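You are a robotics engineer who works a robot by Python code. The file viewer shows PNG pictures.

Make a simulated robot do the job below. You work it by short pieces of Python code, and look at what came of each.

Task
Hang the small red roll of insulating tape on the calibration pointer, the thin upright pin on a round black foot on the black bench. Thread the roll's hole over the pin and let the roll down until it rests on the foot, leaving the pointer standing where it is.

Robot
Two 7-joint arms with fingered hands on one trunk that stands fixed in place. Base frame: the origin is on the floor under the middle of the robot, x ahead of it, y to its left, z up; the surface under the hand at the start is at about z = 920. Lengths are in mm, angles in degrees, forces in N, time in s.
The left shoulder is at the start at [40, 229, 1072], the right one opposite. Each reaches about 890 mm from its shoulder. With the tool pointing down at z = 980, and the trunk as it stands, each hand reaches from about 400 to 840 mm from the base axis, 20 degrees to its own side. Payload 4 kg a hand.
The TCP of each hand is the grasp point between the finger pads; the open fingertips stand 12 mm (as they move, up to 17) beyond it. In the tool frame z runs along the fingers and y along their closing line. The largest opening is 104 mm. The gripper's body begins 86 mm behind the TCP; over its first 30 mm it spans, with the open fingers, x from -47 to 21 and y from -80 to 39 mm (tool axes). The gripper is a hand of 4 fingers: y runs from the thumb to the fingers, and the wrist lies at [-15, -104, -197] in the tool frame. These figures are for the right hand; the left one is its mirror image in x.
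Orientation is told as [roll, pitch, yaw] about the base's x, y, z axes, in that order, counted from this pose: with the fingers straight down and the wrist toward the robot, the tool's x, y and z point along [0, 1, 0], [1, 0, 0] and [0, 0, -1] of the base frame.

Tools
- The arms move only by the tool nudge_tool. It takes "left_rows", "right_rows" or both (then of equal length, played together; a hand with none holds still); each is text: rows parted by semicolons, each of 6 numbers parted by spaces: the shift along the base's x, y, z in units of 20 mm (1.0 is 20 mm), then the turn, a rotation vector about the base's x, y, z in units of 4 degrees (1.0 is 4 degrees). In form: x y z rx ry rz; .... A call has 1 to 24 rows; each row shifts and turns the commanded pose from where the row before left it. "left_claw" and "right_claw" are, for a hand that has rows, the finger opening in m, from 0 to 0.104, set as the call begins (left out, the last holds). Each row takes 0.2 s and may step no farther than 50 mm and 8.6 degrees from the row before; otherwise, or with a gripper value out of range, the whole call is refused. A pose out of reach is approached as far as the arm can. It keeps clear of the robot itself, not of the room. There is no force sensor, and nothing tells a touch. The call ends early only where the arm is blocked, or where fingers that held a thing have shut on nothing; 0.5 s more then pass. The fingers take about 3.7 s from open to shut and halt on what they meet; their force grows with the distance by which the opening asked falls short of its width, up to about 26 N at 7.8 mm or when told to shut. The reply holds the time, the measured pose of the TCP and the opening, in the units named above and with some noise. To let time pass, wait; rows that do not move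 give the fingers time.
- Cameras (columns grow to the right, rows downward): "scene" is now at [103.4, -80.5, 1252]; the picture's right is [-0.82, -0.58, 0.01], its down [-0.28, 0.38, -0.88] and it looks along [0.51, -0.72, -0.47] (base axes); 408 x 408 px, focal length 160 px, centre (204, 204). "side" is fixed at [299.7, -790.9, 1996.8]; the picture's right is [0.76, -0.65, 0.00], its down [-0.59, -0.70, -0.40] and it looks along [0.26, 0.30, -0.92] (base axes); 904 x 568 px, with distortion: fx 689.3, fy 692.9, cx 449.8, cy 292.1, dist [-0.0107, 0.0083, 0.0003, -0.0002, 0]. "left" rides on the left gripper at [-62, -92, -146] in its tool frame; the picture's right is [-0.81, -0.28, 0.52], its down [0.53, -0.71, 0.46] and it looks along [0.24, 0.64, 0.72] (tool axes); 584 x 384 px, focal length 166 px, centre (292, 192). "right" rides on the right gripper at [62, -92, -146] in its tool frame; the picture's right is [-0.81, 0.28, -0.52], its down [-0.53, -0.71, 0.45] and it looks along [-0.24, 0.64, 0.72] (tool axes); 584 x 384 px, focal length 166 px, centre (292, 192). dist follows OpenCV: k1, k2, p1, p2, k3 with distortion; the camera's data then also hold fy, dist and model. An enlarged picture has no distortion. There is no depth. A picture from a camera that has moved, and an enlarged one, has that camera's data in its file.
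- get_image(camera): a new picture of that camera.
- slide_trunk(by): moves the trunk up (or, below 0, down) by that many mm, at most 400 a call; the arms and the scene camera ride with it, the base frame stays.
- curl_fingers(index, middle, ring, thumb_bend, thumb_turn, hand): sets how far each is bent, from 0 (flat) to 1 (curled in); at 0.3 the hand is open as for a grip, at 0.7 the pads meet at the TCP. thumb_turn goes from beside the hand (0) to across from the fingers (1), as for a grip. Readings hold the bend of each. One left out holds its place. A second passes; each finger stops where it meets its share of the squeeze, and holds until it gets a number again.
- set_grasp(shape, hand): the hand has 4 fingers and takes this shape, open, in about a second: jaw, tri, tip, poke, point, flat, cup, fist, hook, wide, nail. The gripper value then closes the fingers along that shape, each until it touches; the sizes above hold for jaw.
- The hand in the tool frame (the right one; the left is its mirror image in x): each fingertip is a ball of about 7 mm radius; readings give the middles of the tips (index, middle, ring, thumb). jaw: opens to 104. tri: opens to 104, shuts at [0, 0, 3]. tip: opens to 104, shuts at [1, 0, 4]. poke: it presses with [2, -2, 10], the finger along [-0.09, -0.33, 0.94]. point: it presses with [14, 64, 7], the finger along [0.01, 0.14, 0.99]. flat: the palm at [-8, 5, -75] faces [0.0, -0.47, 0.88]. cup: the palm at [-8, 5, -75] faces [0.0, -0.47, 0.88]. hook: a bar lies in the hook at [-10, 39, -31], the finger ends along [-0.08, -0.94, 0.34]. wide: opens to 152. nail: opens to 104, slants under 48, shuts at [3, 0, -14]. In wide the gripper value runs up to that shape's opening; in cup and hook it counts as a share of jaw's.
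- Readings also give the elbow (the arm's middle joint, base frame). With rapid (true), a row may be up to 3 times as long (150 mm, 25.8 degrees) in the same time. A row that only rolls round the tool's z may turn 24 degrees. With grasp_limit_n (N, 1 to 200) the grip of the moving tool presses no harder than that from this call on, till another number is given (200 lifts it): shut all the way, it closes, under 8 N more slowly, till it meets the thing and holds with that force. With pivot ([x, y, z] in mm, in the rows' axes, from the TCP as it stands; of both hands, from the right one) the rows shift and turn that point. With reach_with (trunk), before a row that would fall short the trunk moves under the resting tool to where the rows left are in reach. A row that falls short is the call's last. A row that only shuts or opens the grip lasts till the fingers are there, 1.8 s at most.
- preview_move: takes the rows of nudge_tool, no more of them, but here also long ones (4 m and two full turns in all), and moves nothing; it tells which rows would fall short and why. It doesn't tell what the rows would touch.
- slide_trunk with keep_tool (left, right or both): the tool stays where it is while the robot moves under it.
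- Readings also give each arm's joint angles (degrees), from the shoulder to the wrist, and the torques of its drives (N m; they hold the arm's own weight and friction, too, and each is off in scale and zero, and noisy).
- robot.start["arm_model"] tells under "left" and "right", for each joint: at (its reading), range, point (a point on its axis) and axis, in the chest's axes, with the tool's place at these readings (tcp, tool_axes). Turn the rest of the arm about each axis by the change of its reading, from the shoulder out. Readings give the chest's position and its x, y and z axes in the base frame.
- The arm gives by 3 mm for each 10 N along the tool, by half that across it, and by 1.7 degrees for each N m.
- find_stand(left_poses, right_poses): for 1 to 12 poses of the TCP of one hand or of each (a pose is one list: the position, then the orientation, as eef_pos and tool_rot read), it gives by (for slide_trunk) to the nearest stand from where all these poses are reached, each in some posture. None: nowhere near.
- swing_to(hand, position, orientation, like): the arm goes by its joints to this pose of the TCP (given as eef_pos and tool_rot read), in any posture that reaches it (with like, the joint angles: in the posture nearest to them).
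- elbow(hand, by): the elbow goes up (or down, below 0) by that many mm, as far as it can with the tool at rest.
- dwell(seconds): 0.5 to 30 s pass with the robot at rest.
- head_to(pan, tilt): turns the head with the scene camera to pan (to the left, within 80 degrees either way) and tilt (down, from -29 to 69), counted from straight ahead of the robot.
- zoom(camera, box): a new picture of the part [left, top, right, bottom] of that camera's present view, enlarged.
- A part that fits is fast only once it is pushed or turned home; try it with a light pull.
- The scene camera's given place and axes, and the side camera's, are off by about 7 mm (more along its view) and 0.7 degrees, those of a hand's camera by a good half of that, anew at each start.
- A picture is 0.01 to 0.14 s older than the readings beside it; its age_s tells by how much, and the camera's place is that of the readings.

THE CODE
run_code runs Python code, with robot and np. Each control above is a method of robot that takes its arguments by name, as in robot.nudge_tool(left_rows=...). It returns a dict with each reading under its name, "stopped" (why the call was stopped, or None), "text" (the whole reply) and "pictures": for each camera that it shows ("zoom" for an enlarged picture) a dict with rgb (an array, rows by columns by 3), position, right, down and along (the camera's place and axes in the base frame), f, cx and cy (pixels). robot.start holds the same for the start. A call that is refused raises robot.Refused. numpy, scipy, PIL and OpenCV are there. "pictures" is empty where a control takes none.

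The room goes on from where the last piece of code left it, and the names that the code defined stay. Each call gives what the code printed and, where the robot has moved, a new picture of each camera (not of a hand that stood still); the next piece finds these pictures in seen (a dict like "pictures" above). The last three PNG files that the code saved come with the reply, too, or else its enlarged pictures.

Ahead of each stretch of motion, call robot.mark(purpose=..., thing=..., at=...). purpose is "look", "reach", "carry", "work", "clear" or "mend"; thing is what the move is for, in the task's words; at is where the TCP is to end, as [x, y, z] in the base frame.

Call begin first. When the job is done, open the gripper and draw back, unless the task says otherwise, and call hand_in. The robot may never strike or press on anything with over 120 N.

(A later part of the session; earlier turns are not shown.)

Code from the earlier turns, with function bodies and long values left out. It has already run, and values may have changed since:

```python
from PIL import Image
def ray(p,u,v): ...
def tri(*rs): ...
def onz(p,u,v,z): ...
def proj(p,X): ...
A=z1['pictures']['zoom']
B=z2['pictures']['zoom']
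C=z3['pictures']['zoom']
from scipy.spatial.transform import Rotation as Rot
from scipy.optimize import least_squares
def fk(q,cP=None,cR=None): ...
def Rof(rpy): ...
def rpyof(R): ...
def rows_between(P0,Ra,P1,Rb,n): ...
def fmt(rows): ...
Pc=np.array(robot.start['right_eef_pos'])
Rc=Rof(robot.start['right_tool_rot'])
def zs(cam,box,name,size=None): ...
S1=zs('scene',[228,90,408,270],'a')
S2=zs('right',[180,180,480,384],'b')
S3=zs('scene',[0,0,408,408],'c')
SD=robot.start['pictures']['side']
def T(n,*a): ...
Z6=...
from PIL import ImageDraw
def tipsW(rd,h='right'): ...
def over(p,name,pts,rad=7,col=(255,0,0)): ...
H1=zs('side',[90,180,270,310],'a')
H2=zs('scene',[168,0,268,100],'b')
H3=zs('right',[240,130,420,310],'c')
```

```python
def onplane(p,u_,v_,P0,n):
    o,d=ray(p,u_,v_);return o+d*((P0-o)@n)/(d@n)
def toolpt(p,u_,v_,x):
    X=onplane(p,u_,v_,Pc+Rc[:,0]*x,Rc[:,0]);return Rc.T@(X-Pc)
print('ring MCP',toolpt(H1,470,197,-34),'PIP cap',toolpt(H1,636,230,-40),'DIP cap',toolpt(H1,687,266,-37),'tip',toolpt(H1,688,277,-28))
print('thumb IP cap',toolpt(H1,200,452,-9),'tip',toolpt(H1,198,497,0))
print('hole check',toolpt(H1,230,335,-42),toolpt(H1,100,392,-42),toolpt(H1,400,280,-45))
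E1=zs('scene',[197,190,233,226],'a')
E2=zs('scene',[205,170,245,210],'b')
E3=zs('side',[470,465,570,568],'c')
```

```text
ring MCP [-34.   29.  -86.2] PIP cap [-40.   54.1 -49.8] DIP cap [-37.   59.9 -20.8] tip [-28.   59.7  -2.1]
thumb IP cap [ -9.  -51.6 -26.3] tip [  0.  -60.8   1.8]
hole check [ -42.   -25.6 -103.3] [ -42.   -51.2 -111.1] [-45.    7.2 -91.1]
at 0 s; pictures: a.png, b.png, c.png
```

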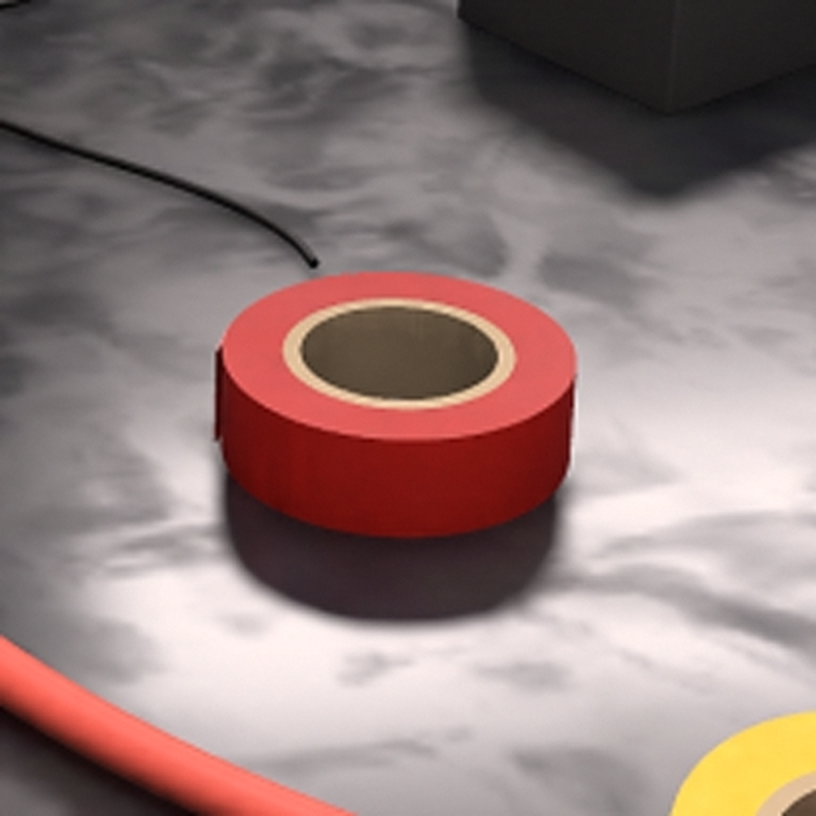

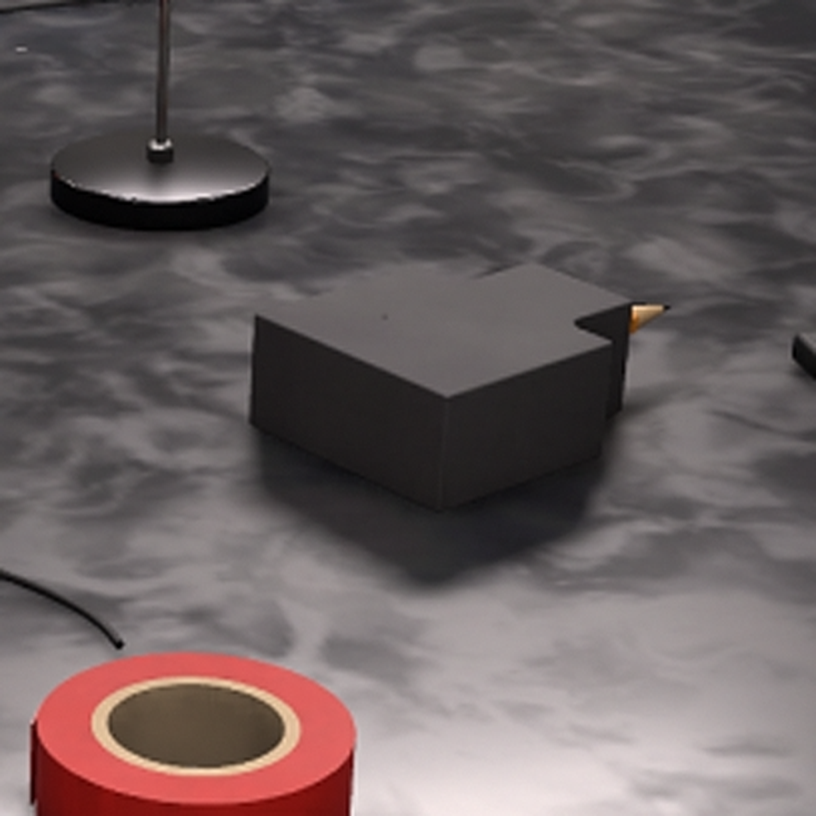

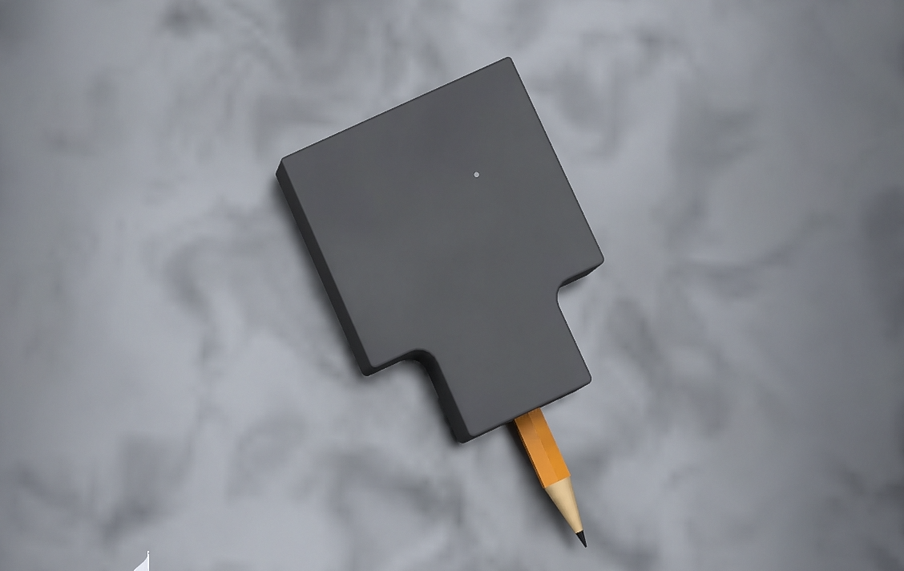

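```python
P4=dict(position=C['position'],right=C['right'],down=C['down'],along=C['along'],f=1816.3*2,cx=204.0,cy=589.3*2)
OBS=[];KNOWN={};EXTRA=[]
def ob(name,cam,p,u_,v_,s=1.5): OBS.append((name,cam,{k:v for k,v in p.items() if k!='rgb'},u_,v_,s))
tw=tipsW(robot.start)
for i,n in enumerate(('I0','M0','G0','T0')): KNOWN[n]=(tw[i],0.8)
ob('I0','scene',H2,110,448,4);ob('M0','scene',H2,160,483,4);ob('G0','scene',H2,209,480,4);ob('T0','scene',H2,691,311,4)
ob('G0','side',H1,688,276,3);ob('T0','side',H1,198,496,3)
ob('I0','right',H3,454,237,3);ob('M0','right',H3,496,266,3);ob('T0','right',H3,348,652,6)
ob('roll','side',B,446,283,1);ob('roll','scene',E1,400,352.5,1.5)
ob('wire','side',B,756,325,1);ob('wire','scene',E1,315,265,1.5)
ob('nut','side',A,427,285,1.5);ob('nut','scene',P4,404.5,569,2);ob('nut','right',H3,692,502,2)
ob('tip','side',A,580,215.5,1);ob('tip','scene',P4,419.5,124,2)
for n,a,b in (('b1',(282,160),(447,397)),('b2',(511,57),(256,316)),('b3',(372,367),(611,342)),('b4',(469,437),(631,305)),('b5',(592,380),(538,263)),('dot',(476.5,175),(385,317)),('pen',(586,547),(671,306))):
    ob(n,'side',E3,*a);ob(n,'scene',E2,*b)
ob('b1','right',H3,576,602,2.5);ob('b2','right',H3,596,546,2.5);ob('b3','right',H3,619,643,2.5)
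ob('ptl','side',E3,148.5,551,2);ob('ptl','scene',S1,170,55,1.5)
ob('pbl','scene',S1,119,390);ob('pbl','right',S2,663,476)
ob('p1','scene',S1,194,309,1);ob('p1','right',S2,786,571,1)
ob('ph','scene',S1,267,188,1);ob('ph','right',S2,982,683,1)
ob('p2','scene',S1,296,308,1);ob('p2','right',S2,866,743,1)
ob('yel','scene',S1,39,624,1.5);ob('yel','right',S2,298,431,2);ob('yel','side',SD,297.5,437,1)
ob('pc','right',H3,401,347,3);ob('pc','scene',S3,346,362,2);ob('pc','side',SD,393,299,2)
CAMS={'scene':(5,5,12,0.6),'side':(5,5,12,0.6),'right':(2.5,2.5,5,0.35)}
def corr(p,e):
    Rm=np.array([p['right'],p['down'],p['along']]).T
    U,_,Vt=np.linalg.svd(Rm);Rm=U@Vt
    q=dict(p);q['position']=np.array(p['position'])+Rm@e[:3]
    R2=Rm@Rot.from_rotvec(np.radians(e[3:])).as_matrix()
    q['right'],q['down'],q['along']=R2.T;return q
def BA(show=('roll','nut','tip','wire')):
    global CE,PW
    names=sorted(set(o[0] for o in OBS));cams=list(CAMS)
    X0=[]
    for n in names:
        X0.append(KNOWN[n][0] if n in KNOWN else tri(*[ray(o[2],o[3],o[4]) for o in OBS if o[0]==n])[0])
    nc=6*len(cams)
    def res(x):
        ce={c:x[6*i:6*i+6] for i,c in enumerate(cams)};pw={n:x[nc+3*i:nc+3*i+3] for i,n in enumerate(names)}
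        r=[]
        for n,c,p,u_,v_,s in OBS: r+=list((proj(corr(p,ce[c]),pw[n])-[u_,v_])/s)
        for c in cams: s=CAMS[c];r+=list(ce[c]/np.array([s[0],s[1],s[2],s[3],s[3],s[3]]))
        for n in KNOWN:
            if n in pw: r+=list((pw[n]-KNOWN[n][0])/KNOWN[n][1])
        r+=list((pw['tip'][:2]-pw['nut'][:2])/0.3)
        for n in ('b2','b3','b4','b5'): r.append((pw[n][2]-pw['b1'][2])/0.3)
        return np.array(r)
    sol=least_squares(res,np.r_[np.zeros(nc),np.ravel(X0)],loss='soft_l1',f_scale=2)
    x=sol.x;cov=np.linalg.inv(sol.jac.T@sol.jac);sd=np.sqrt(np.diag(cov))
    CE={c:x[6*i:6*i+6] for i,c in enumerate(cams)};PW={n:x[nc+3*i:nc+3*i+3] for i,n in enumerate(names)}
    for i,c in enumerate(cams): print(c,np.round(CE[c],2).tolist(),np.round(sd[6*i:6*i+6],2).tolist())
    for i,n in enumerate(names):
        if n in show: print(n,PW[n],sd[nc+3*i:nc+3*i+3])
    r=res(x)
    print('big',[(o[0],o[1],np.round(r[2*i:2*i+2],1).tolist()) for i,o in enumerate(OBS) if np.abs(r[2*i:2*i+2]).max()>1.8])
BA(show=('roll','nut','tip','wire','b1','ptl','pc','yel'))
e1=corr(E1,CE['scene']);b=corr(B,CE['side']);a=corr(A,CE['side']);p4=corr(P4,CE['scene']);e2=corr(E2,CE['scene'])
zt=PW['roll'][2]
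print('roll D',np.linalg.norm(onz(b,309,283,zt)-onz(b,583,283,zt)),'hole',np.linalg.norm(onz(b,370,283,zt)-onz(b,522,283,zt)))
def drop(p,top,u_,v_):
    o,d=ray(p,u_,v_);t=np.linalg.norm(top[:2]-o[:2])/np.linalg.norm(d[:2]);return o+t*d
F=onz(e1,402,440,zt);print('roll front',F,np.linalg.norm(F-PW['roll']),'bottom',drop(e1,F,400,538))
print('block bottom',drop(e2,PW['b1'],441,510))
fc=drop(p4,PW['nut'],404,592);print('foot centre',fc,'D',np.linalg.norm(onz(a,410,139,fc[2])-onz(a,430,443,fc[2])))
F=onz(p4,403,632,fc[2]);print('foot front',F,drop(p4,F,402,664))
```

```text
scene [-2.71, 2.03, 13.98, 0.1, -0.09, 0.16] [1.55, 2.25, 2.45, 0.25, 0.23, 0.19]
side [-0.21, -3.31, 13.45, -0.22, -0.27, -0.1] [3.19, 2.42, 6.24, 0.16, 0.21, 0.23]
right [-1.14, -0.11, -0.3, 0.09, 0.17, 0.28] [1.09, 1.07, 2.17, 0.21, 0.23, 0.25]
b1 [ 426.2 -724.1  951.6] [2.4 3.5 4.2]
nut [ 600.3 -875.6  937.8] [3.7 4.9 4.9]
pc [ 484.8 -439.1 1065.5] [3.  2.4 4. ]
ptl [ 326.5 -777.3 1300.3] [1.9 3.5 2.2]
roll [ 398.6 -571.2  941.2] [1.9 2.4 3.8]
tip [ 600.3 -875.6 1053. ] [3.7 4.9 3.9]
wire [ 448.3 -620.8  923. ] [2.3 2.8 4.1]
yel [ 259.9 -475.3  949.5] [1.6 2.1 3.8]
big [('nut', 'right', [-1.8, -0.6]), ('b5', 'scene', [-2.1, 0.2])]
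roll D 61.86282022746509 hole 34.318060571866255
roll front [ 382.1 -545.1  941.2] 30.846125350453526 bottom [ 381.8 -545.3  922. ]
block bottom [ 425.6 -724.4  923.1]
foot centre [ 600.4 -875.5  931.3] D 64.37791781129116
foot front [ 583.6 -848.5  931.3] [ 583.5 -848.5  922.6]
at 0 s; pictures: none, as the robot has not moved
```

```python
def design(Tt,Mt,Gt,hT,hM,hG):
    # up vector n in the tool frame from the three tip heights, and roll centre (mid height)
    a1=Mt-Gt;a2=Tt-Gt;Am=np.array([a1,a2]);n0=np.linalg.pinv(Am)@np.array([hM-hG,hT-hG])
    k=np.cross(a1,a2);k/=np.linalg.norm(k);k*=-np.sign(k[2])
    n=n0+k*np.sqrt(1-n0@n0)
    Cc=(Tt+(Mt+Gt)/2)/2;Cc=Cc-n*((Cc-Gt)@n+hG-9.5)
    return n,Cc
Wt=np.array([-15,-104,-197.])
def Rgrasp(n,Cc,phi,extra=0):
    f=Cc-Wt;f=f-n*(f@n);f/=np.linalg.norm(f);l=np.cross(n,f)
    c,s=np.cos(np.radians(phi)),np.sin(np.radians(phi))
    Fw=np.array([[c,s,0],[-s,c,0],[0,0,1.]]).T
    return Fw@Rot.from_euler('y',-extra,degrees=True).as_matrix()@np.array([f,l,n])
Tt=np.array([0,-8,3.]);Mt=np.array([-11,66,3.]);Gt=np.array([-28,62,0.])
for hs in ((12,17,9),(11,18,9),(12,18.5,9),(10,18,8.5)):
    n,Cc=design(Tt,Mt,Gt,*hs);R=Rgrasp(n,Cc,0)
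    print(hs,np.round(n,3).tolist(),Cc,'wrist',R@(Wt-Cc),'tips',[np.round(R@(t-Cc),1).tolist() for t in (Tt,Mt,Gt)],'cam',R@(np.array([62,-92,-146])-Cc),rpyof(R))
n,Cc=design(Tt,Mt,Gt,11,18,9)
roll=PW['roll']-[0,0,9.5];pin=PW['tip'][:2].copy()
az=np.degrees(np.arctan2(pin[1]+229,pin[0]-54));u=np.array([np.cos(np.radians(az)),np.sin(np.radians(az))])
def tcp(Cw,R): return np.array(Cw,float)-R@Cc
Rp=Rgrasp(n,Cc,-15)
for ex in (0,5):
  Rq=Rgrasp(n,Cc,az,ex)
  for fwd in (0,10,20,30):
    W=[(Pc,Rc),(tcp(roll+[0,0,80],Rp),Rp),(tcp(roll,Rp),Rp),(tcp(roll+[0,0,60],Rp),Rp),(tcp(np.r_[pin+u*fwd,1080],Rq),Rq),(tcp(np.r_[pin+u*fwd,941],Rq),Rq)]
    rows=[]
    for (a_,b_),k in zip(zip(W[:-1],W[1:]),(6,1,1,6,4)): rows+=rows_between(*a_,*b_,k)
    print(ex,fwd,robot.preview_move(right_rows=fmt(rows))['text'].split('\n')[0])
```

```text
(12, 17, 9) [0.576, 0.153, -0.803] [-11.5  27.5   4.7] wrist [-196.1    0.   139.7] tips [[-23.6, 28.9, 2.5], [29.4, -23.6, 7.5], [17.7, -34.2, -0.5]] cam [-130.5   65.9  145. ] [ 35.7  -8.8 -37.9]
(11, 18, 9) [0.62, 0.187, -0.762] [-11.5  27.5   4.3] wrist [-204.4   -0.   126.7] tips [[-23.0, 29.3, 1.5], [28.7, -24.3, 8.5], [17.3, -34.4, -0.5]] cam [-138.3   64.6  137.8] [ 39.1 -10.8 -39.4]
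(12, 18.5, 9) [0.646, 0.184, -0.741] [-11.9  27.4   4.7] wrist [-206.8   -0.   123.3] tips [[-22.5, 29.7, 2.5], [28.2, -24.9, 9.0], [16.8, -34.6, -0.5]] cam [-139.8   63.1  137.5] [ 41.1 -10.6 -40.7]
(10, 18, 8.5) [0.641, 0.203, -0.74] [-11.1  27.6   3.8] wrist [-208.4   -0.   119.3] tips [[-22.8, 29.5, 0.5], [28.3, -24.5, 8.5], [17.2, -34.5, -1.0]] cam [-142.2   63.9  133.4] [ 40.9 -11.7 -40.2]
0 0 every row is in reach
0 10 right hand would fall short: row 14, 15 (row 14: joint 5 at its end (1 is at the shoulder); short by 11.0 mm and 1.0 degrees; another posture of the arm reaches the last pose; with reach_with the robot looks for a place from which the rows are in reach)
0 20 right hand would fall short: row 14, 15, 16, 17, 18 (row 14: joint 5 at its end (1 is at the shoulder); short by 21.0 mm and 2.0 degrees; no clear posture reaches the last pose from here; with reach_with the robot looks for a place from which the rows are in reach)
0 30 right hand would fall short: row 14, 15, 16, 17, 18 (row 14: joint 5 at its end (1 is at the shoulder); short by 31.0 mm and 3.0 degrees; no clear posture reaches the last pose from here; with reach_with the robot looks for a place from which the rows are in reach)
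5 0 every row is in reach
5 10 every row is in reach
5 20 right hand would fall short: row 14 (row 14: joint 5 at its end (1 is at the shoulder); short by 8.0 mm and 1.0 degrees; another posture of the arm reaches the last pose; with reach_with the robot looks for a place from which the rows are in reach)
5 30 right hand would fall short: row 14, 15, 16, 17, 18 (row 14: joint 5 at its end (1 is at the shoulder); short by 18.0 mm and 2.0 degrees; no clear posture reaches the last pose from here; with reach_with the robot looks for a place from which the rows are in reach)
at 0 s; pictures: scene, side
```

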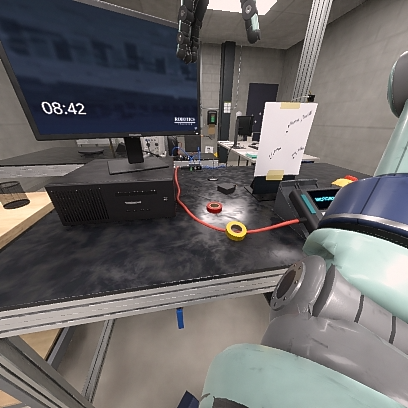

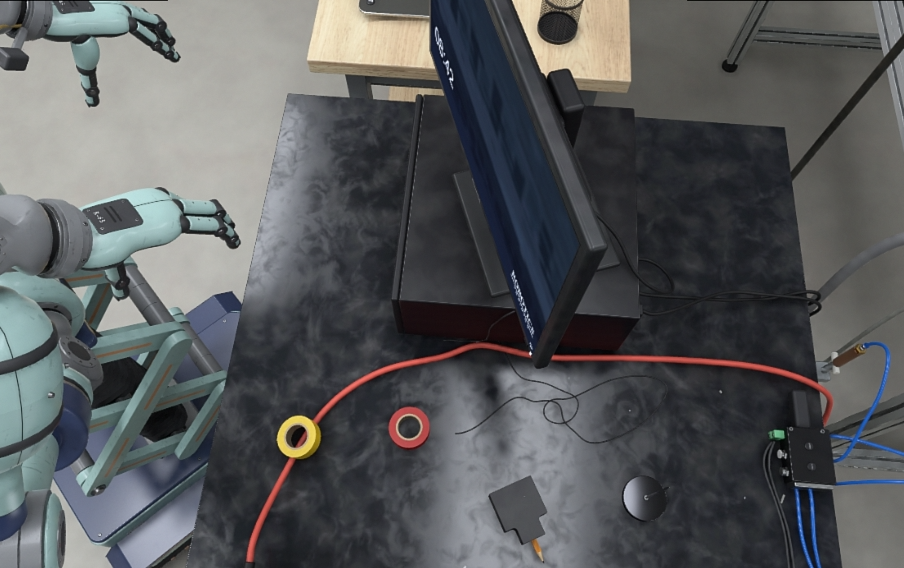

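```python
n,Cc=design(Tt,Mt,Gt,10.5,18,8.5);print(n.tolist(),Cc)
def prev(W,ks):
    rows=[]
    for (a_,b_),k in zip(zip(W[:-1],W[1:]),ks): rows+=rows_between(*a_,*b_,k)
    return robot.preview_move(right_rows=fmt(rows))['text'].split('\n')[0].replace('right hand would fall short: ','').replace(' (1 is at the shoulder)','')[:100]
for php in (-15,-30):
 Rp=Rgrasp(n,Cc,php)
 for dy in (0,10):
  for ext,exb in ((0,0),(8,3)):
    Rq=Rgrasp(n,Cc,az+dy,ext);Rb=Rgrasp(n,Cc,az+dy,exb)
    for fwd in (0,8,16):
        W=[(Pc,Rc),(tcp(roll+[0,0,80],Rp),Rp),(tcp(roll,Rp),Rp),(tcp(roll+[0,0,60],Rp),Rp),(tcp(np.r_[pin+u*fwd,1076],Rq),Rq),(tcp(np.r_[pin+u*fwd,941],Rb),Rb)]
        print(php,dy,ext,exb,fwd,prev(W,(6,1,1,6,4)))
M1=zs('side',[480,200,660,400],'a')
M2=zs('scene',[170,105,230,165],'b')
M3=zs('side',[0,20,90,90],'c')
```

```text
[0.6430793328117885, 0.19694422514769822, -0.7400418527970681] [-11.3  27.5   4. ]
-15 0 0 0 0 every row is in reach
-15 0 0 0 8 row 14 (row 14: joint 5 at its end; short by 3.0 mm and 0.0 degrees; another posture of the arm reac
-15 0 0 0 16 row 14, 15 (row 14: joint 5 at its end; short by 12.0 mm and 1.0 degrees; another posture of the arm
-15 0 8 3 0 every row is in reach
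-15 0 8 3 8 every row is in reach
-15 0 8 3 16 every row is in reach
-15 10 0 0 0 every row is in reach
-15 10 0 0 8 row 14 (row 14: the arm is stretched; short by 7.0 mm and 0.0 degrees; another posture of the arm re
-15 10 0 0 16 row 14, 15, 16, 17, 18 (row 14: the arm is stretched; short by 16.0 mm and 1.0 degrees; no clear pos
-15 10 8 3 0 every row is in reach
-15 10 8 3 8 every row is in reach
-15 10 8 3 16 every row is in reach
-30 0 0 0 0 every row is in reach
-30 0 0 0 8 every row is in reach
-30 0 0 0 16 row 14, 15 (row 14: the arm is stretched; short by 11.0 mm and 1.0 degrees; another posture of the a
-30 0 8 3 0 every row is in reach
-30 0 8 3 8 every row is in reach
-30 0 8 3 16 every row is in reach
-30 10 0 0 0 every row is in reach
-30 10 0 0 8 row 14, 18 (row 14: joint 1 at its end; short by 6.0 mm and 0.0 degrees; another posture of the arm 
-30 10 0 0 16 row 14, 15, 16, 17, 18 (row 14: the arm is stretched; short by 14.0 mm and 0.0 degrees; no clear pos
-30 10 8 3 0 every row is in reach
-30 10 8 3 8 every row is in reach
-30 10 8 3 16 every row is in reach
at 0 s; pictures: scene, side, a.png, b.png, c.png
```

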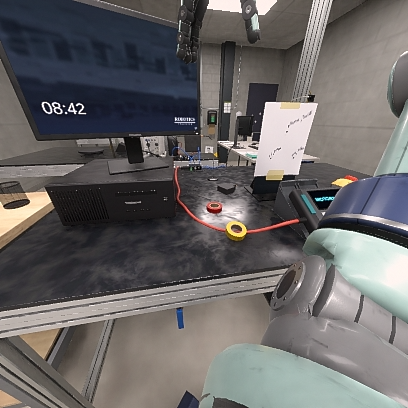

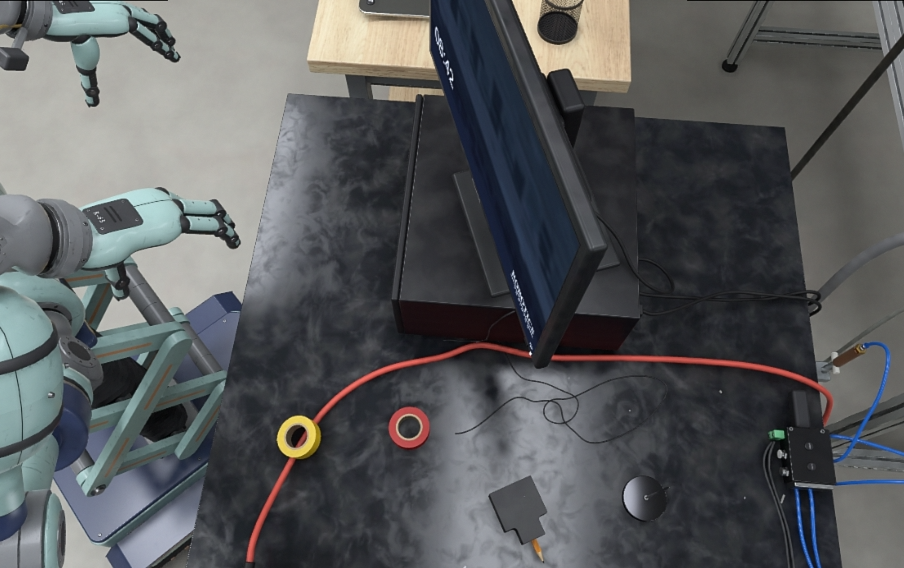

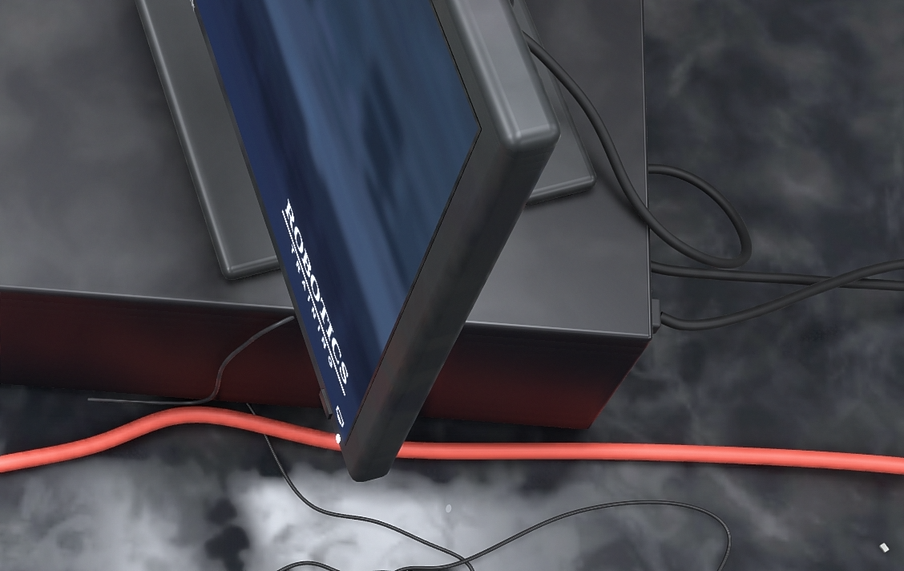

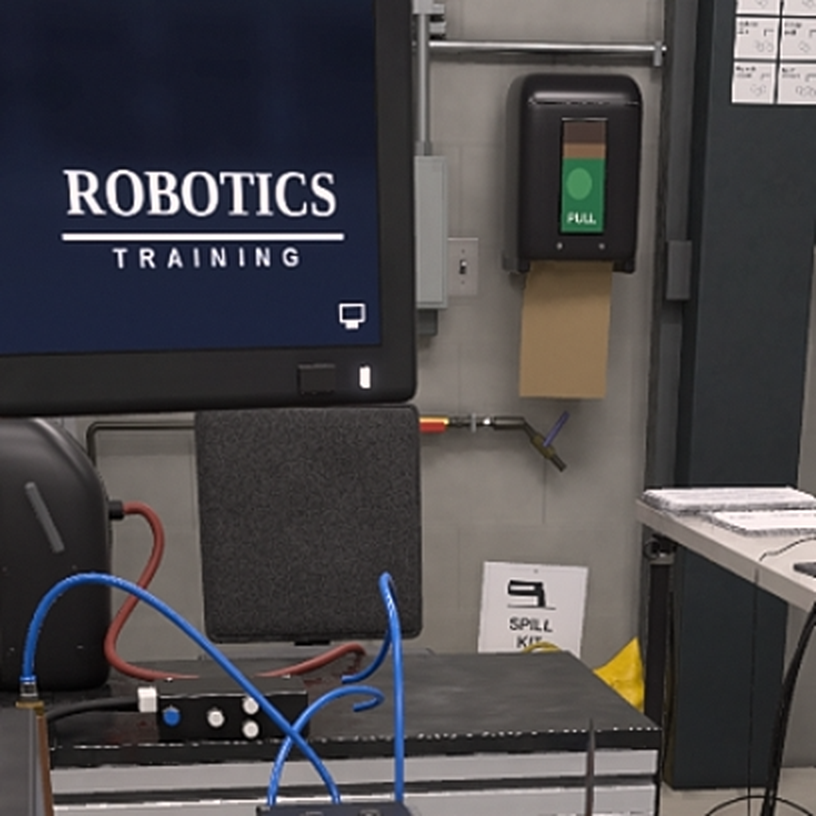

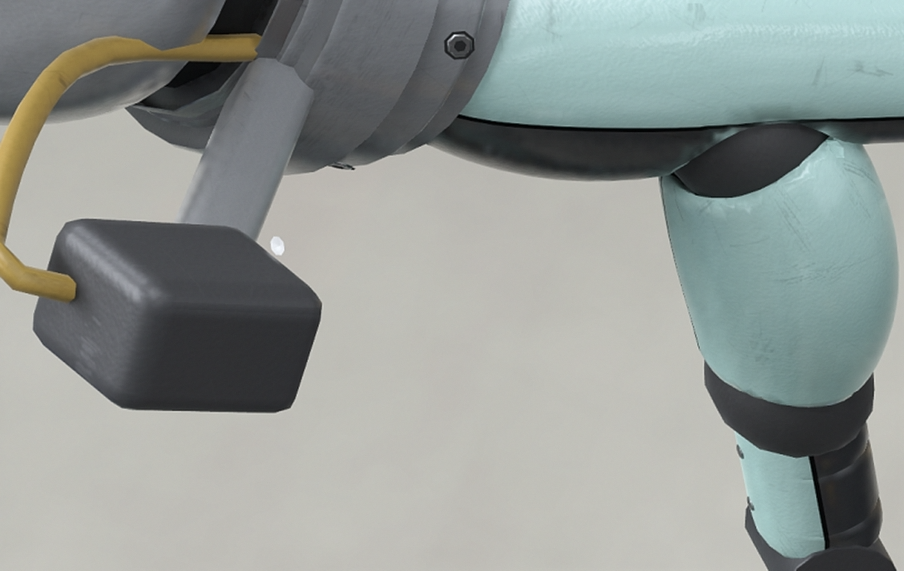

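```python
ob('led','side',M1,338.5,439,1.5);ob('led','scene',M2,365,377,1.5)
ob('ico','side',M1,340.5,416,2);ob('ico','scene',M2,352,314,1.5)
BA(show=('roll','nut','tip','wire','led'))
m1=corr(M1,CE['side']);m2=corr(M2,CE['scene'])
MC=T('mon corner',(m1,351,483),(m2,417,402));print('back',onz(m1,386,477,MC[2]),'bottom edge',onz(m1,195,20,MC[2]))
roll=PW['roll']-[0,0,9.5]
Rp=Rgrasp(n,Cc,-25)
robot.mark(purpose="reach",thing="small red roll of insulating tape",at=tcp(roll,Rp).round().tolist())
rd=robot.curl_fingers(index=0.2,middle=0.215,ring=0.24,thumb_bend=0.655,hand="right")
print(rd['text'])
```

```text
scene [-2.7, 1.89, 13.98, 0.08, -0.1, 0.17] [1.55, 2.22, 2.45, 0.24, 0.23, 0.18]
side [-0.16, -3.47, 12.97, -0.23, -0.26, -0.1] [3.19, 2.39, 6.12, 0.16, 0.21, 0.23]
right [-1.15, -0.08, -0.25, 0.1, 0.17, 0.28] [1.09, 1.07, 2.16, 0.21, 0.23, 0.25]
led [ 542.7 -648.6 1195.4] [2.5 2.9 2.1]
nut [ 600.6 -875.9  937.4] [3.7 4.9 4.8]
roll [ 398.7 -571.3  941. ] [1.9 2.4 3.8]
tip [ 600.6 -876.  1052.7] [3.6 4.8 3.9]
wire [ 448.5 -621.   922.8] [2.3 2.8 4.1]
big [('nut', 'right', [-1.8, -0.6]), ('b5', 'scene', [-2.1, 0.1])]
mon corner [ 535.7 -665.  1188. ] [0.1 0.1]
back [ 548.6 -672.6 1188. ] bottom edge [ 632.1 -454.9 1188. ]
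t: 1.6
left_eef_pos: [380.0, -46.7, 1269.0]
left_tool_rot: [0.1, 0.0, 0.2]
left_finger_gap: 103.5
left_shape: jaw
left_bend: [0.3, 0.3, 0.3, 0.3, 0.97]
left_fingertips: [[-6.3, 57.3, 3.2], [11.6, 59.0, 4.9], [27.8, 60.2, 0.4], [-0.6, -58.7, 2.0]]
left_joint angles: [141.2, 9.9, -76.5, 86.4, -77.2, 106.3, -100.1]
left_joint torques: [11.6, 3.36, 4.62, -4.29, -0.73, -0.27, 0.1]
left_elbow: [251.6, 260.8, 1344.7]
right_eef_pos: [281.3, -352.9, 1338.1]
right_tool_rot: [0.0, 0.2, 0.0]
right_finger_gap: 69.2
right_shape: fingers
right_bend: [0.22, 0.21, 0.24, 0.66, 0.97]
right_fingertips: [[7.6, 68.9, -1.2], [-10.7, 74.4, 1.0], [-28.5, 68.1, -3.4], [6.4, -14.9, 3.9]]
right_joint angles: [18.8, 128.4, 41.3, 92.8, -52.1, 102.6, -152.7]
right_joint torques: [2.31, 10.58, 3.92, -3.65, -0.12, -0.77, -0.09]
right_elbow: [-10.9, -486.7, 1298.8]
trunk travel left (down, up): [-277.0, 230.0]
chest position: [13.8, 0.2, 1070.2]
chest axes: [[0.9999, 0.0001, -0.0132], [-0.0001, 1.0, 0.0], [0.0132, 0.0, 0.9999]]
head pan, tilt: [-54.8, 27.5]
at 2 s; pictures: scene, right, side
```

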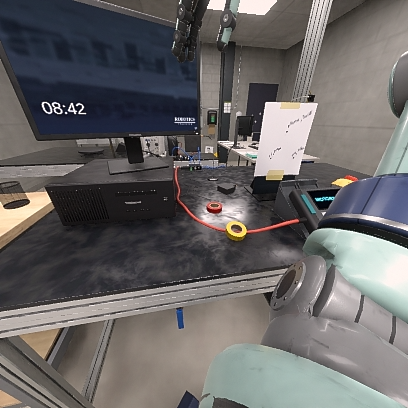

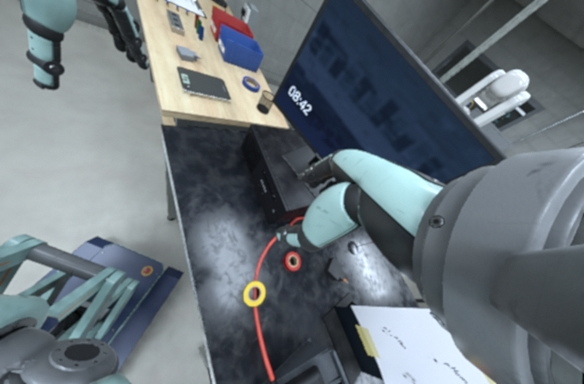

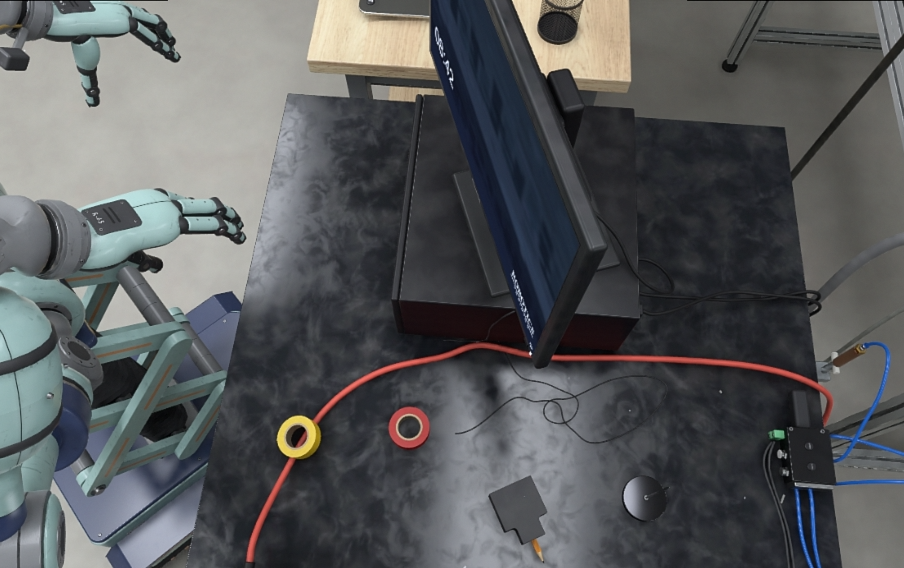

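```python
def overc(p,cam,name,pts,rad=7):
    q=corr(p,CE[cam]);over(q,name,pts,rad)
G1=zs('right',[270,225,375,295],'a');overc(G1,'right','a',[PW['roll'],PW['nut'],PW['b1'],PW['pen'],PW['wire']],1.5)
G2=zs('scene',[160,0,260,100],'b');overc(G2,'scene','b',tipsW(rd))
G3=zs('side',[110,190,270,290],'c');overc(G3,'side','c',tipsW(rd))
Tt=np.array([7,-9,3.]);Mt=np.array([-10.8,63.5,3.]);Gt=np.array([-28.3,57.5,0.])
for hs in ((12,17,9),(11,17.5,9),(12,18,8.5),(10.5,18,8.5)):
    n,Cc=design(Tt,Mt,Gt,*hs);R=Rgrasp(n,Cc,0)
    print(hs,np.round(n,3).tolist(),Cc,'wrist',R@(Wt-Cc),'tips',[np.round(R@(t-Cc)+[0,0,9.5],1).tolist() for t in (Tt,Mt,Gt)],'open',[np.round(R@(t-Cc)+[0,0,9.5],1).tolist() for t in np.array(rd['right_fingertips'])],'cam',R@(np.array([62,-92,-146])-Cc),rpyof(R))
```

```text
a [262.4 390.1] 4.6
a [936.8 238.1] 3.4
a [647.5 493.5] 4.2
a [864.  636.9] 4.0
a [384.5 321.5] 4.2
b [131.8 433.1] 34.9
b [174.1 478.1] 32.8
b [249.4 469. ] 31.9
b [497.4 372.9] 41.1
c [625.5 149.8] 36.7
c [706.  203.6] 36.8
c [723.1 275.4] 37.4
c [255.3 421.6] 37.6
(12, 17, 9) [0.53, 0.199, -0.824] [-7.9 25.2  4.7] wrist [-196.8   -0.   136.8] tips [[-21.9, 30.1, 12.0], [28.5, -24.8, 17.0], [15.3, -35.4, 9.0]] open [[38.3, -15.6, 31.3], [36.3, -31.6, 20.9], [22.1, -42.8, 13.8], [-26.4, 33.3, 9.8]] cam [-133.    67.9  137.9] [ 32.8 -11.5 -35.8]
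(11, 17.5, 9) [0.547, 0.224, -0.806] [-7.7 25.2  4.4] wrist [-201.3    0.   129.5] tips [[-21.8, 30.1, 11.0], [28.3, -24.9, 17.5], [15.3, -35.4, 9.0]] open [[37.6, -15.8, 32.2], [35.9, -31.8, 21.6], [21.9, -42.8, 14.0], [-26.2, 33.4, 8.6]] cam [-137.4   67.7  133.2] [ 34.2 -12.9 -36.3]
(12, 18, 8.5) [0.596, 0.229, -0.769] [-8.1 25.   4.7] wrist [-206.4    0.   121.5] tips [[-20.9, 30.8, 12.0], [27.3, -25.9, 18.0], [14.5, -35.7, 8.5]] open [[36.3, -17.7, 33.4], [34.6, -33.2, 22.1], [20.7, -43.5, 13.4], [-25.2, 34.3, 9.6]] cam [-141.    65.6  130.9] [ 37.8 -13.2 -38.7]
(10.5, 18, 8.5) [0.59, 0.248, -0.769] [-7.7 25.2  4.1] wrist [-207.8    0.   118.2] tips [[-21.2, 30.6, 10.5], [27.5, -25.5, 18.0], [14.9, -35.6, 8.5]] open [[36.2, -17.1, 33.4], [34.8, -32.7, 22.3], [21.1, -43.3, 13.6], [-25.4, 34.0, 8.0]] cam [-143.1   66.3  127.4] [ 37.5 -14.4 -38.1]
at 2 s; pictures: a.png, b.png, c.png
```

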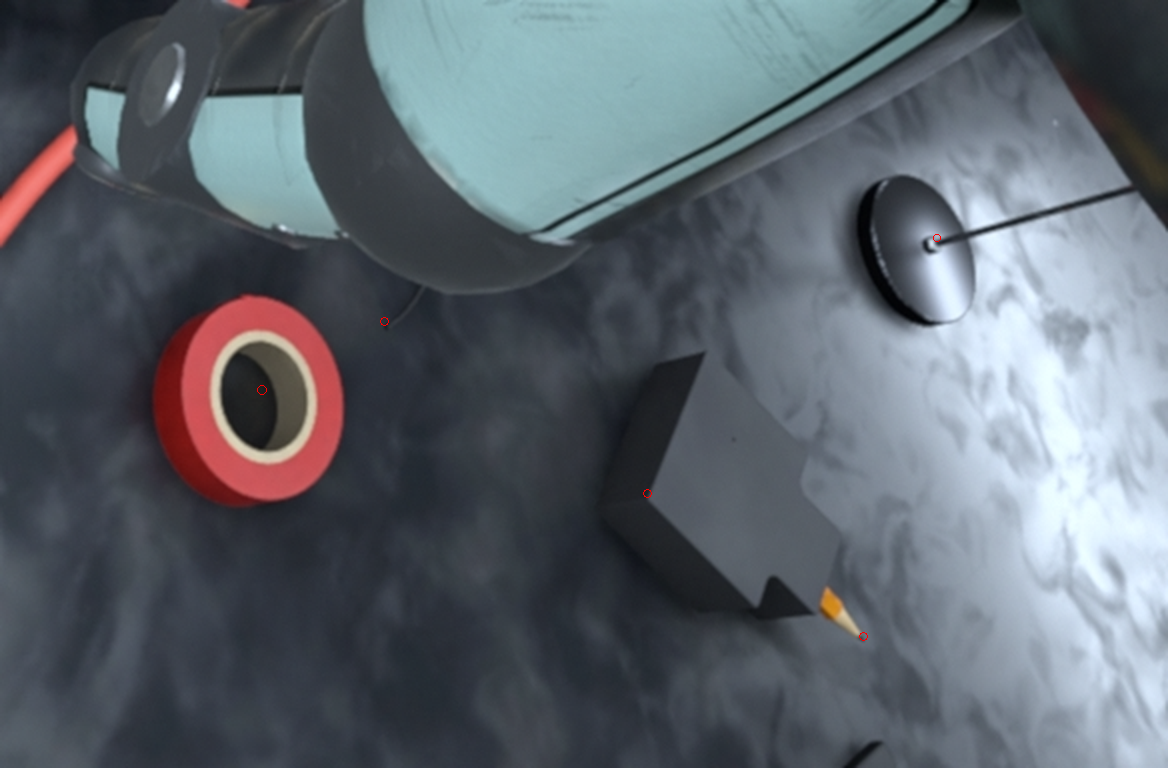

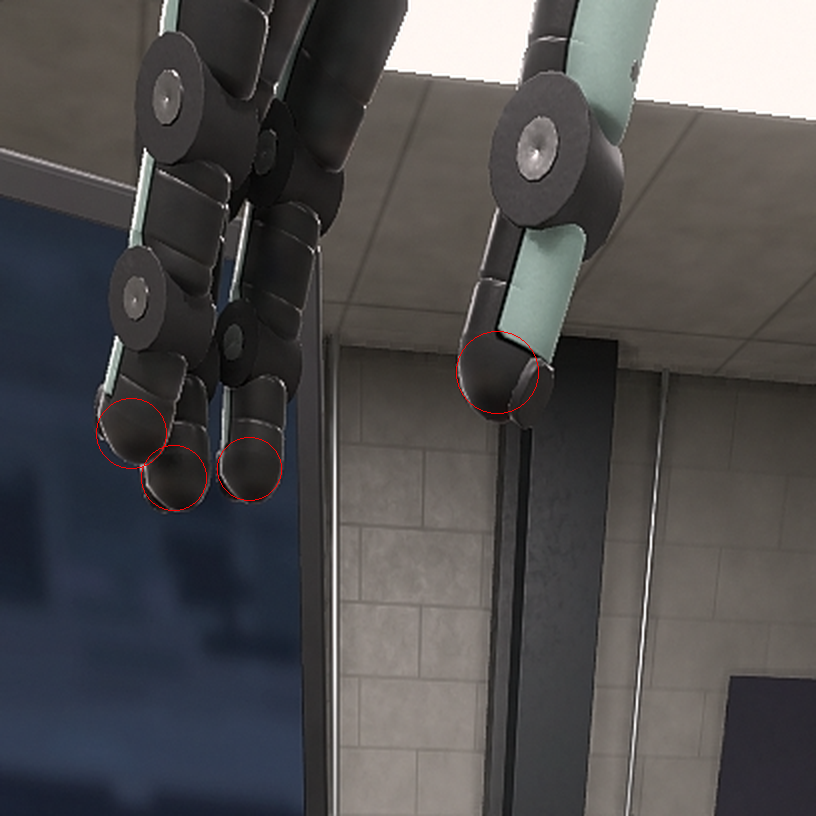

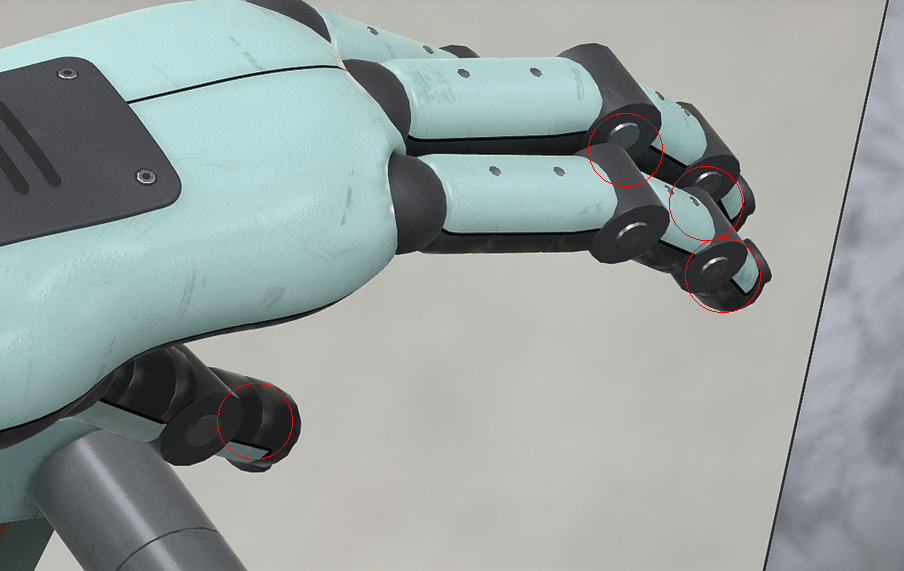

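```python
from scipy.spatial.transform import Slerp
tw=tipsW(rd)
for i,nm in enumerate(('I1','M1','G1','T1')): KNOWN[nm]=(tw[i],0.9)
ob('I1','scene',G2,138,428,4);ob('M1','scene',G2,177,479,4);ob('G1','scene',G2,251,471,4);ob('T1','scene',G2,502,377,4)
ob('G1','side',G3,727,274,3);ob('T1','side',G3,260,422,3)
for nm,uv in (('roll',(263,397)),('wire',(386,329)),('b1',(648,497)),('b2',(706,351)),('b3',(757,609)),('b4',(816,615)),('dot',(734,439)),('nut',(934,244))): ob(nm,'right',G1,*uv,3)
BA()
roll=PW['roll']-[0,0,9.5]
n,Cc=design(Tt,Mt,Gt,12.5,18,8.5)
Rp=Rgrasp(n,Cc,-25)
CMD=[np.array([282.2,-353.4,1338.3]),Rof([0,0.1,0])]
def bez(ctrl,s):
    pts=[np.array(c,float) for c in ctrl]
    while len(pts)>1: pts=[(1-s)*a+s*b for a,b in zip(pts[:-1],pts[1:])]
    return pts[0]
def ease(k,N): t=k/N;return 0.35*t+0.65*(3*t*t-2*t**3)
def path(ctrl,R1,N,rot_end=1.0):
    # ctrl: Bezier control points of the roll centre, after its present place
    P0,Ra=CMD;C0=P0+Ra@Cc;sl=Slerp([0,1],Rot.from_matrix([Ra,R1]));out=[]
    for k in range(1,N+1):
        s=ease(k,N);R=sl(min(1,s/rot_end)).as_matrix();out.append((bez([C0]+list(ctrl),s)-R@Cc,R))
    return out
def torows(poses):
    rows=[];prevp=CMD
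    for p in poses: rows+=rows_between(*prevp,*p,1);prevp=p
    rows=np.array(rows)
    print('max step',np.linalg.norm(rows[:,:3],axis=1).max()*20,np.linalg.norm(rows[:,3:],axis=1).max()*4)
    return fmt(rows)
def show(rd):
    print('t',rd['t'],'stopped',rd['stopped'])
    for k in ('eef_pos','tool_rot','bend','fingertips','joint angles','joint torques','elbow'): print(k,rd['right_'+k])
    print('chest',rd['chest position'],'cmd',CMD[0],rpyof(CMD[1]),'C',np.array(rd['right_eef_pos'])+Rof(rd['right_tool_rot'])@Cc)
def go(poses,**kw):
    global CMD,rd
    rd=robot.nudge_tool(right_rows=torows(poses),**kw)
    CMD=list(poses[-1]);show(rd)
    if rd['stopped']: print(rd['text'])
    return rd
ps=path([roll+[0,0,170],roll+[0,0,45]],Rp,16,0.9)
pv=robot.preview_move(right_rows=torows(ps))['text'];print(pv)
if pv.startswith('every row'):
    robot.mark(purpose="reach",thing="small red roll of insulating tape",at=tcp(roll,Rp).round().tolist())
    go(ps,grasp_limit_n=12)
    K1=zs('side',[340,370,480,480],'a');overc(K1,'side','a',tipsW(rd))
    K2=zs('scene',[185,170,245,230],'b');overc(K2,'scene','b',tipsW(rd))
    K3=zs('right',[240,150,380,300],'c');overc(K3,'right','c',list(tipsW(rd))+[PW['roll']])
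```

```text
scene [-2.94, 1.7, 13.66, 0.03, -0.05, 0.1] [1.49, 2.01, 2.24, 0.23, 0.22, 0.18]
side [-0.33, -3.93, 13.34, -0.27, -0.28, -0.09] [2.98, 2.31, 5.47, 0.16, 0.2, 0.23]
right [-1.4, 0.23, -2.0, 0.29, 0.2, 0.41] [1.07, 1.06, 1.98, 0.19, 0.21, 0.24]
nut [ 600.1 -875.7  936.9] [3.3 4.4 4.4]
roll [ 398.1 -571.2  940.9] [1.7 2.1 3.4]
tip [ 600.1 -875.7 1052.3] [3.3 4.3 3.6]
wire [ 447.8 -620.8  922.6] [2.1 2.5 3.7]
big [('nut', 'right', [-2.0, 0.2]), ('b5', 'scene', [-2.1, 0.1])]
max step 39.04301150844399 6.460611136790543
every row is in reach
right fingertips at the last pose, as now bent (base frame): [[422.0, -603.0, 1001.0], [414.0, -616.0, 989.0], [398.0, -619.0, 980.0], [389.0, -530.0, 976.0]]
max step 39.04301150844399 6.460611136790543
t 3.8 stopped stopped in row 9 (right hand): the arm was blocked; the commanded pose is now the measured one
eef_pos [347.2, -479.1, 1161.2]
tool_rot [15.7, -11.8, -29.0]
bend [0.23, 0.21, 0.24, 0.66, 0.97]
fingertips [[7.0, 67.3, -1.4], [-11.9, 75.2, 1.4], [-28.8, 68.5, -3.1], [6.4, -14.9, 3.9]]
joint angles [33.2, 75.9, 37.5, 121.6, -101.9, 116.9, -131.4]
joint torques [2.93, 6.56, 2.56, -1.32, -0.16, -1.03, -0.15]
elbow [93.9, -567.0, 1028.2]
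chest [13.9, 2.1, 1072.0] cmd [ 389.7 -545.9  979.5] [ 37.9 -12.9 -63.9] C [ 366.6 -497.5 1159.5]
t: 3.8
left_eef_pos: [380.6, -43.6, 1268.0]
left_tool_rot: [0.0, 0.0, 0.2]
left_finger_gap: 103.5
left_shape: jaw
left_bend: [0.3, 0.3, 0.3, 0.3, 0.97]
left_fingertips: [[-6.3, 57.3, 3.2], [11.6, 59.0, 4.9], [27.8, 60.2, 0.4], [-0.6, -58.7, 2.0]]
left_joint angles: [141.2, 9.9, -76.5, 86.5, -77.3, 106.3, -100.0]
left_joint torques: [10.98, 3.87, 4.65, -4.33, -0.73, -0.27, 0.08]
left_elbow: [254.8, 259.4, 1347.3]
right_eef_pos: [347.2, -479.1, 1161.2]
right_tool_rot: [15.7, -11.8, -29.0]
right_finger_gap: 67.6
right_shape: fingers
right_bend: [0.23, 0.21, 0.24, 0.66, 0.97]
right_fingertips: [[7.0, 67.3, -1.4], [-11.9, 75.2, 1.4], [-28.8, 68.5, -3.1], [6.4, -14.9, 3.9]]
right_joint angles: [33.2, 75.9, 37.5, 121.6, -101.9, 116.9, -131.4]
right_joint torques: [2.93, 6.56, 2.56, -1.32, -0.16, -1.03, -0.15]
right_elbow: [93.9, -567.0, 1028.2]
right joints allow a turn about the tool's z of: [340.0, -40.0]
trunk travel left (down, up): [-277.0, 230.0]
chest position: [13.9, 2.1, 1072.0]
chest axes: [[0.9999, 0.0, -0.0127], [0.0, 1.0, -0.0021], [0.0127, 0.0021, 0.9999]]
head pan, tilt: [-54.8, 27.5]
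stopped in row 9 (right hand): the arm was blocked; the commanded pose is now the measured one
a [ 245.8 -152.3] 29.5
a [298.4 -83. ] 29.5
a [283.2  -6.3] 29.7
a [-69.7 -65.6] 29.0
b [ 257.7 -350. ] 31.5
b [ 308.1 -331.3] 30.4
b [ 388.1 -324.2] 30.3
b [ 427.  -181.2] 35.3
c [540.  149.5] 26.7
c [595.8 173.2] 25.4
c [649.9 215.2] 25.7
c [435.2 431.5] 34.3
c [487.6 573.3] 15.3
at 4 s; pictures: scene, right, side, a.png, b.png, c.png
```

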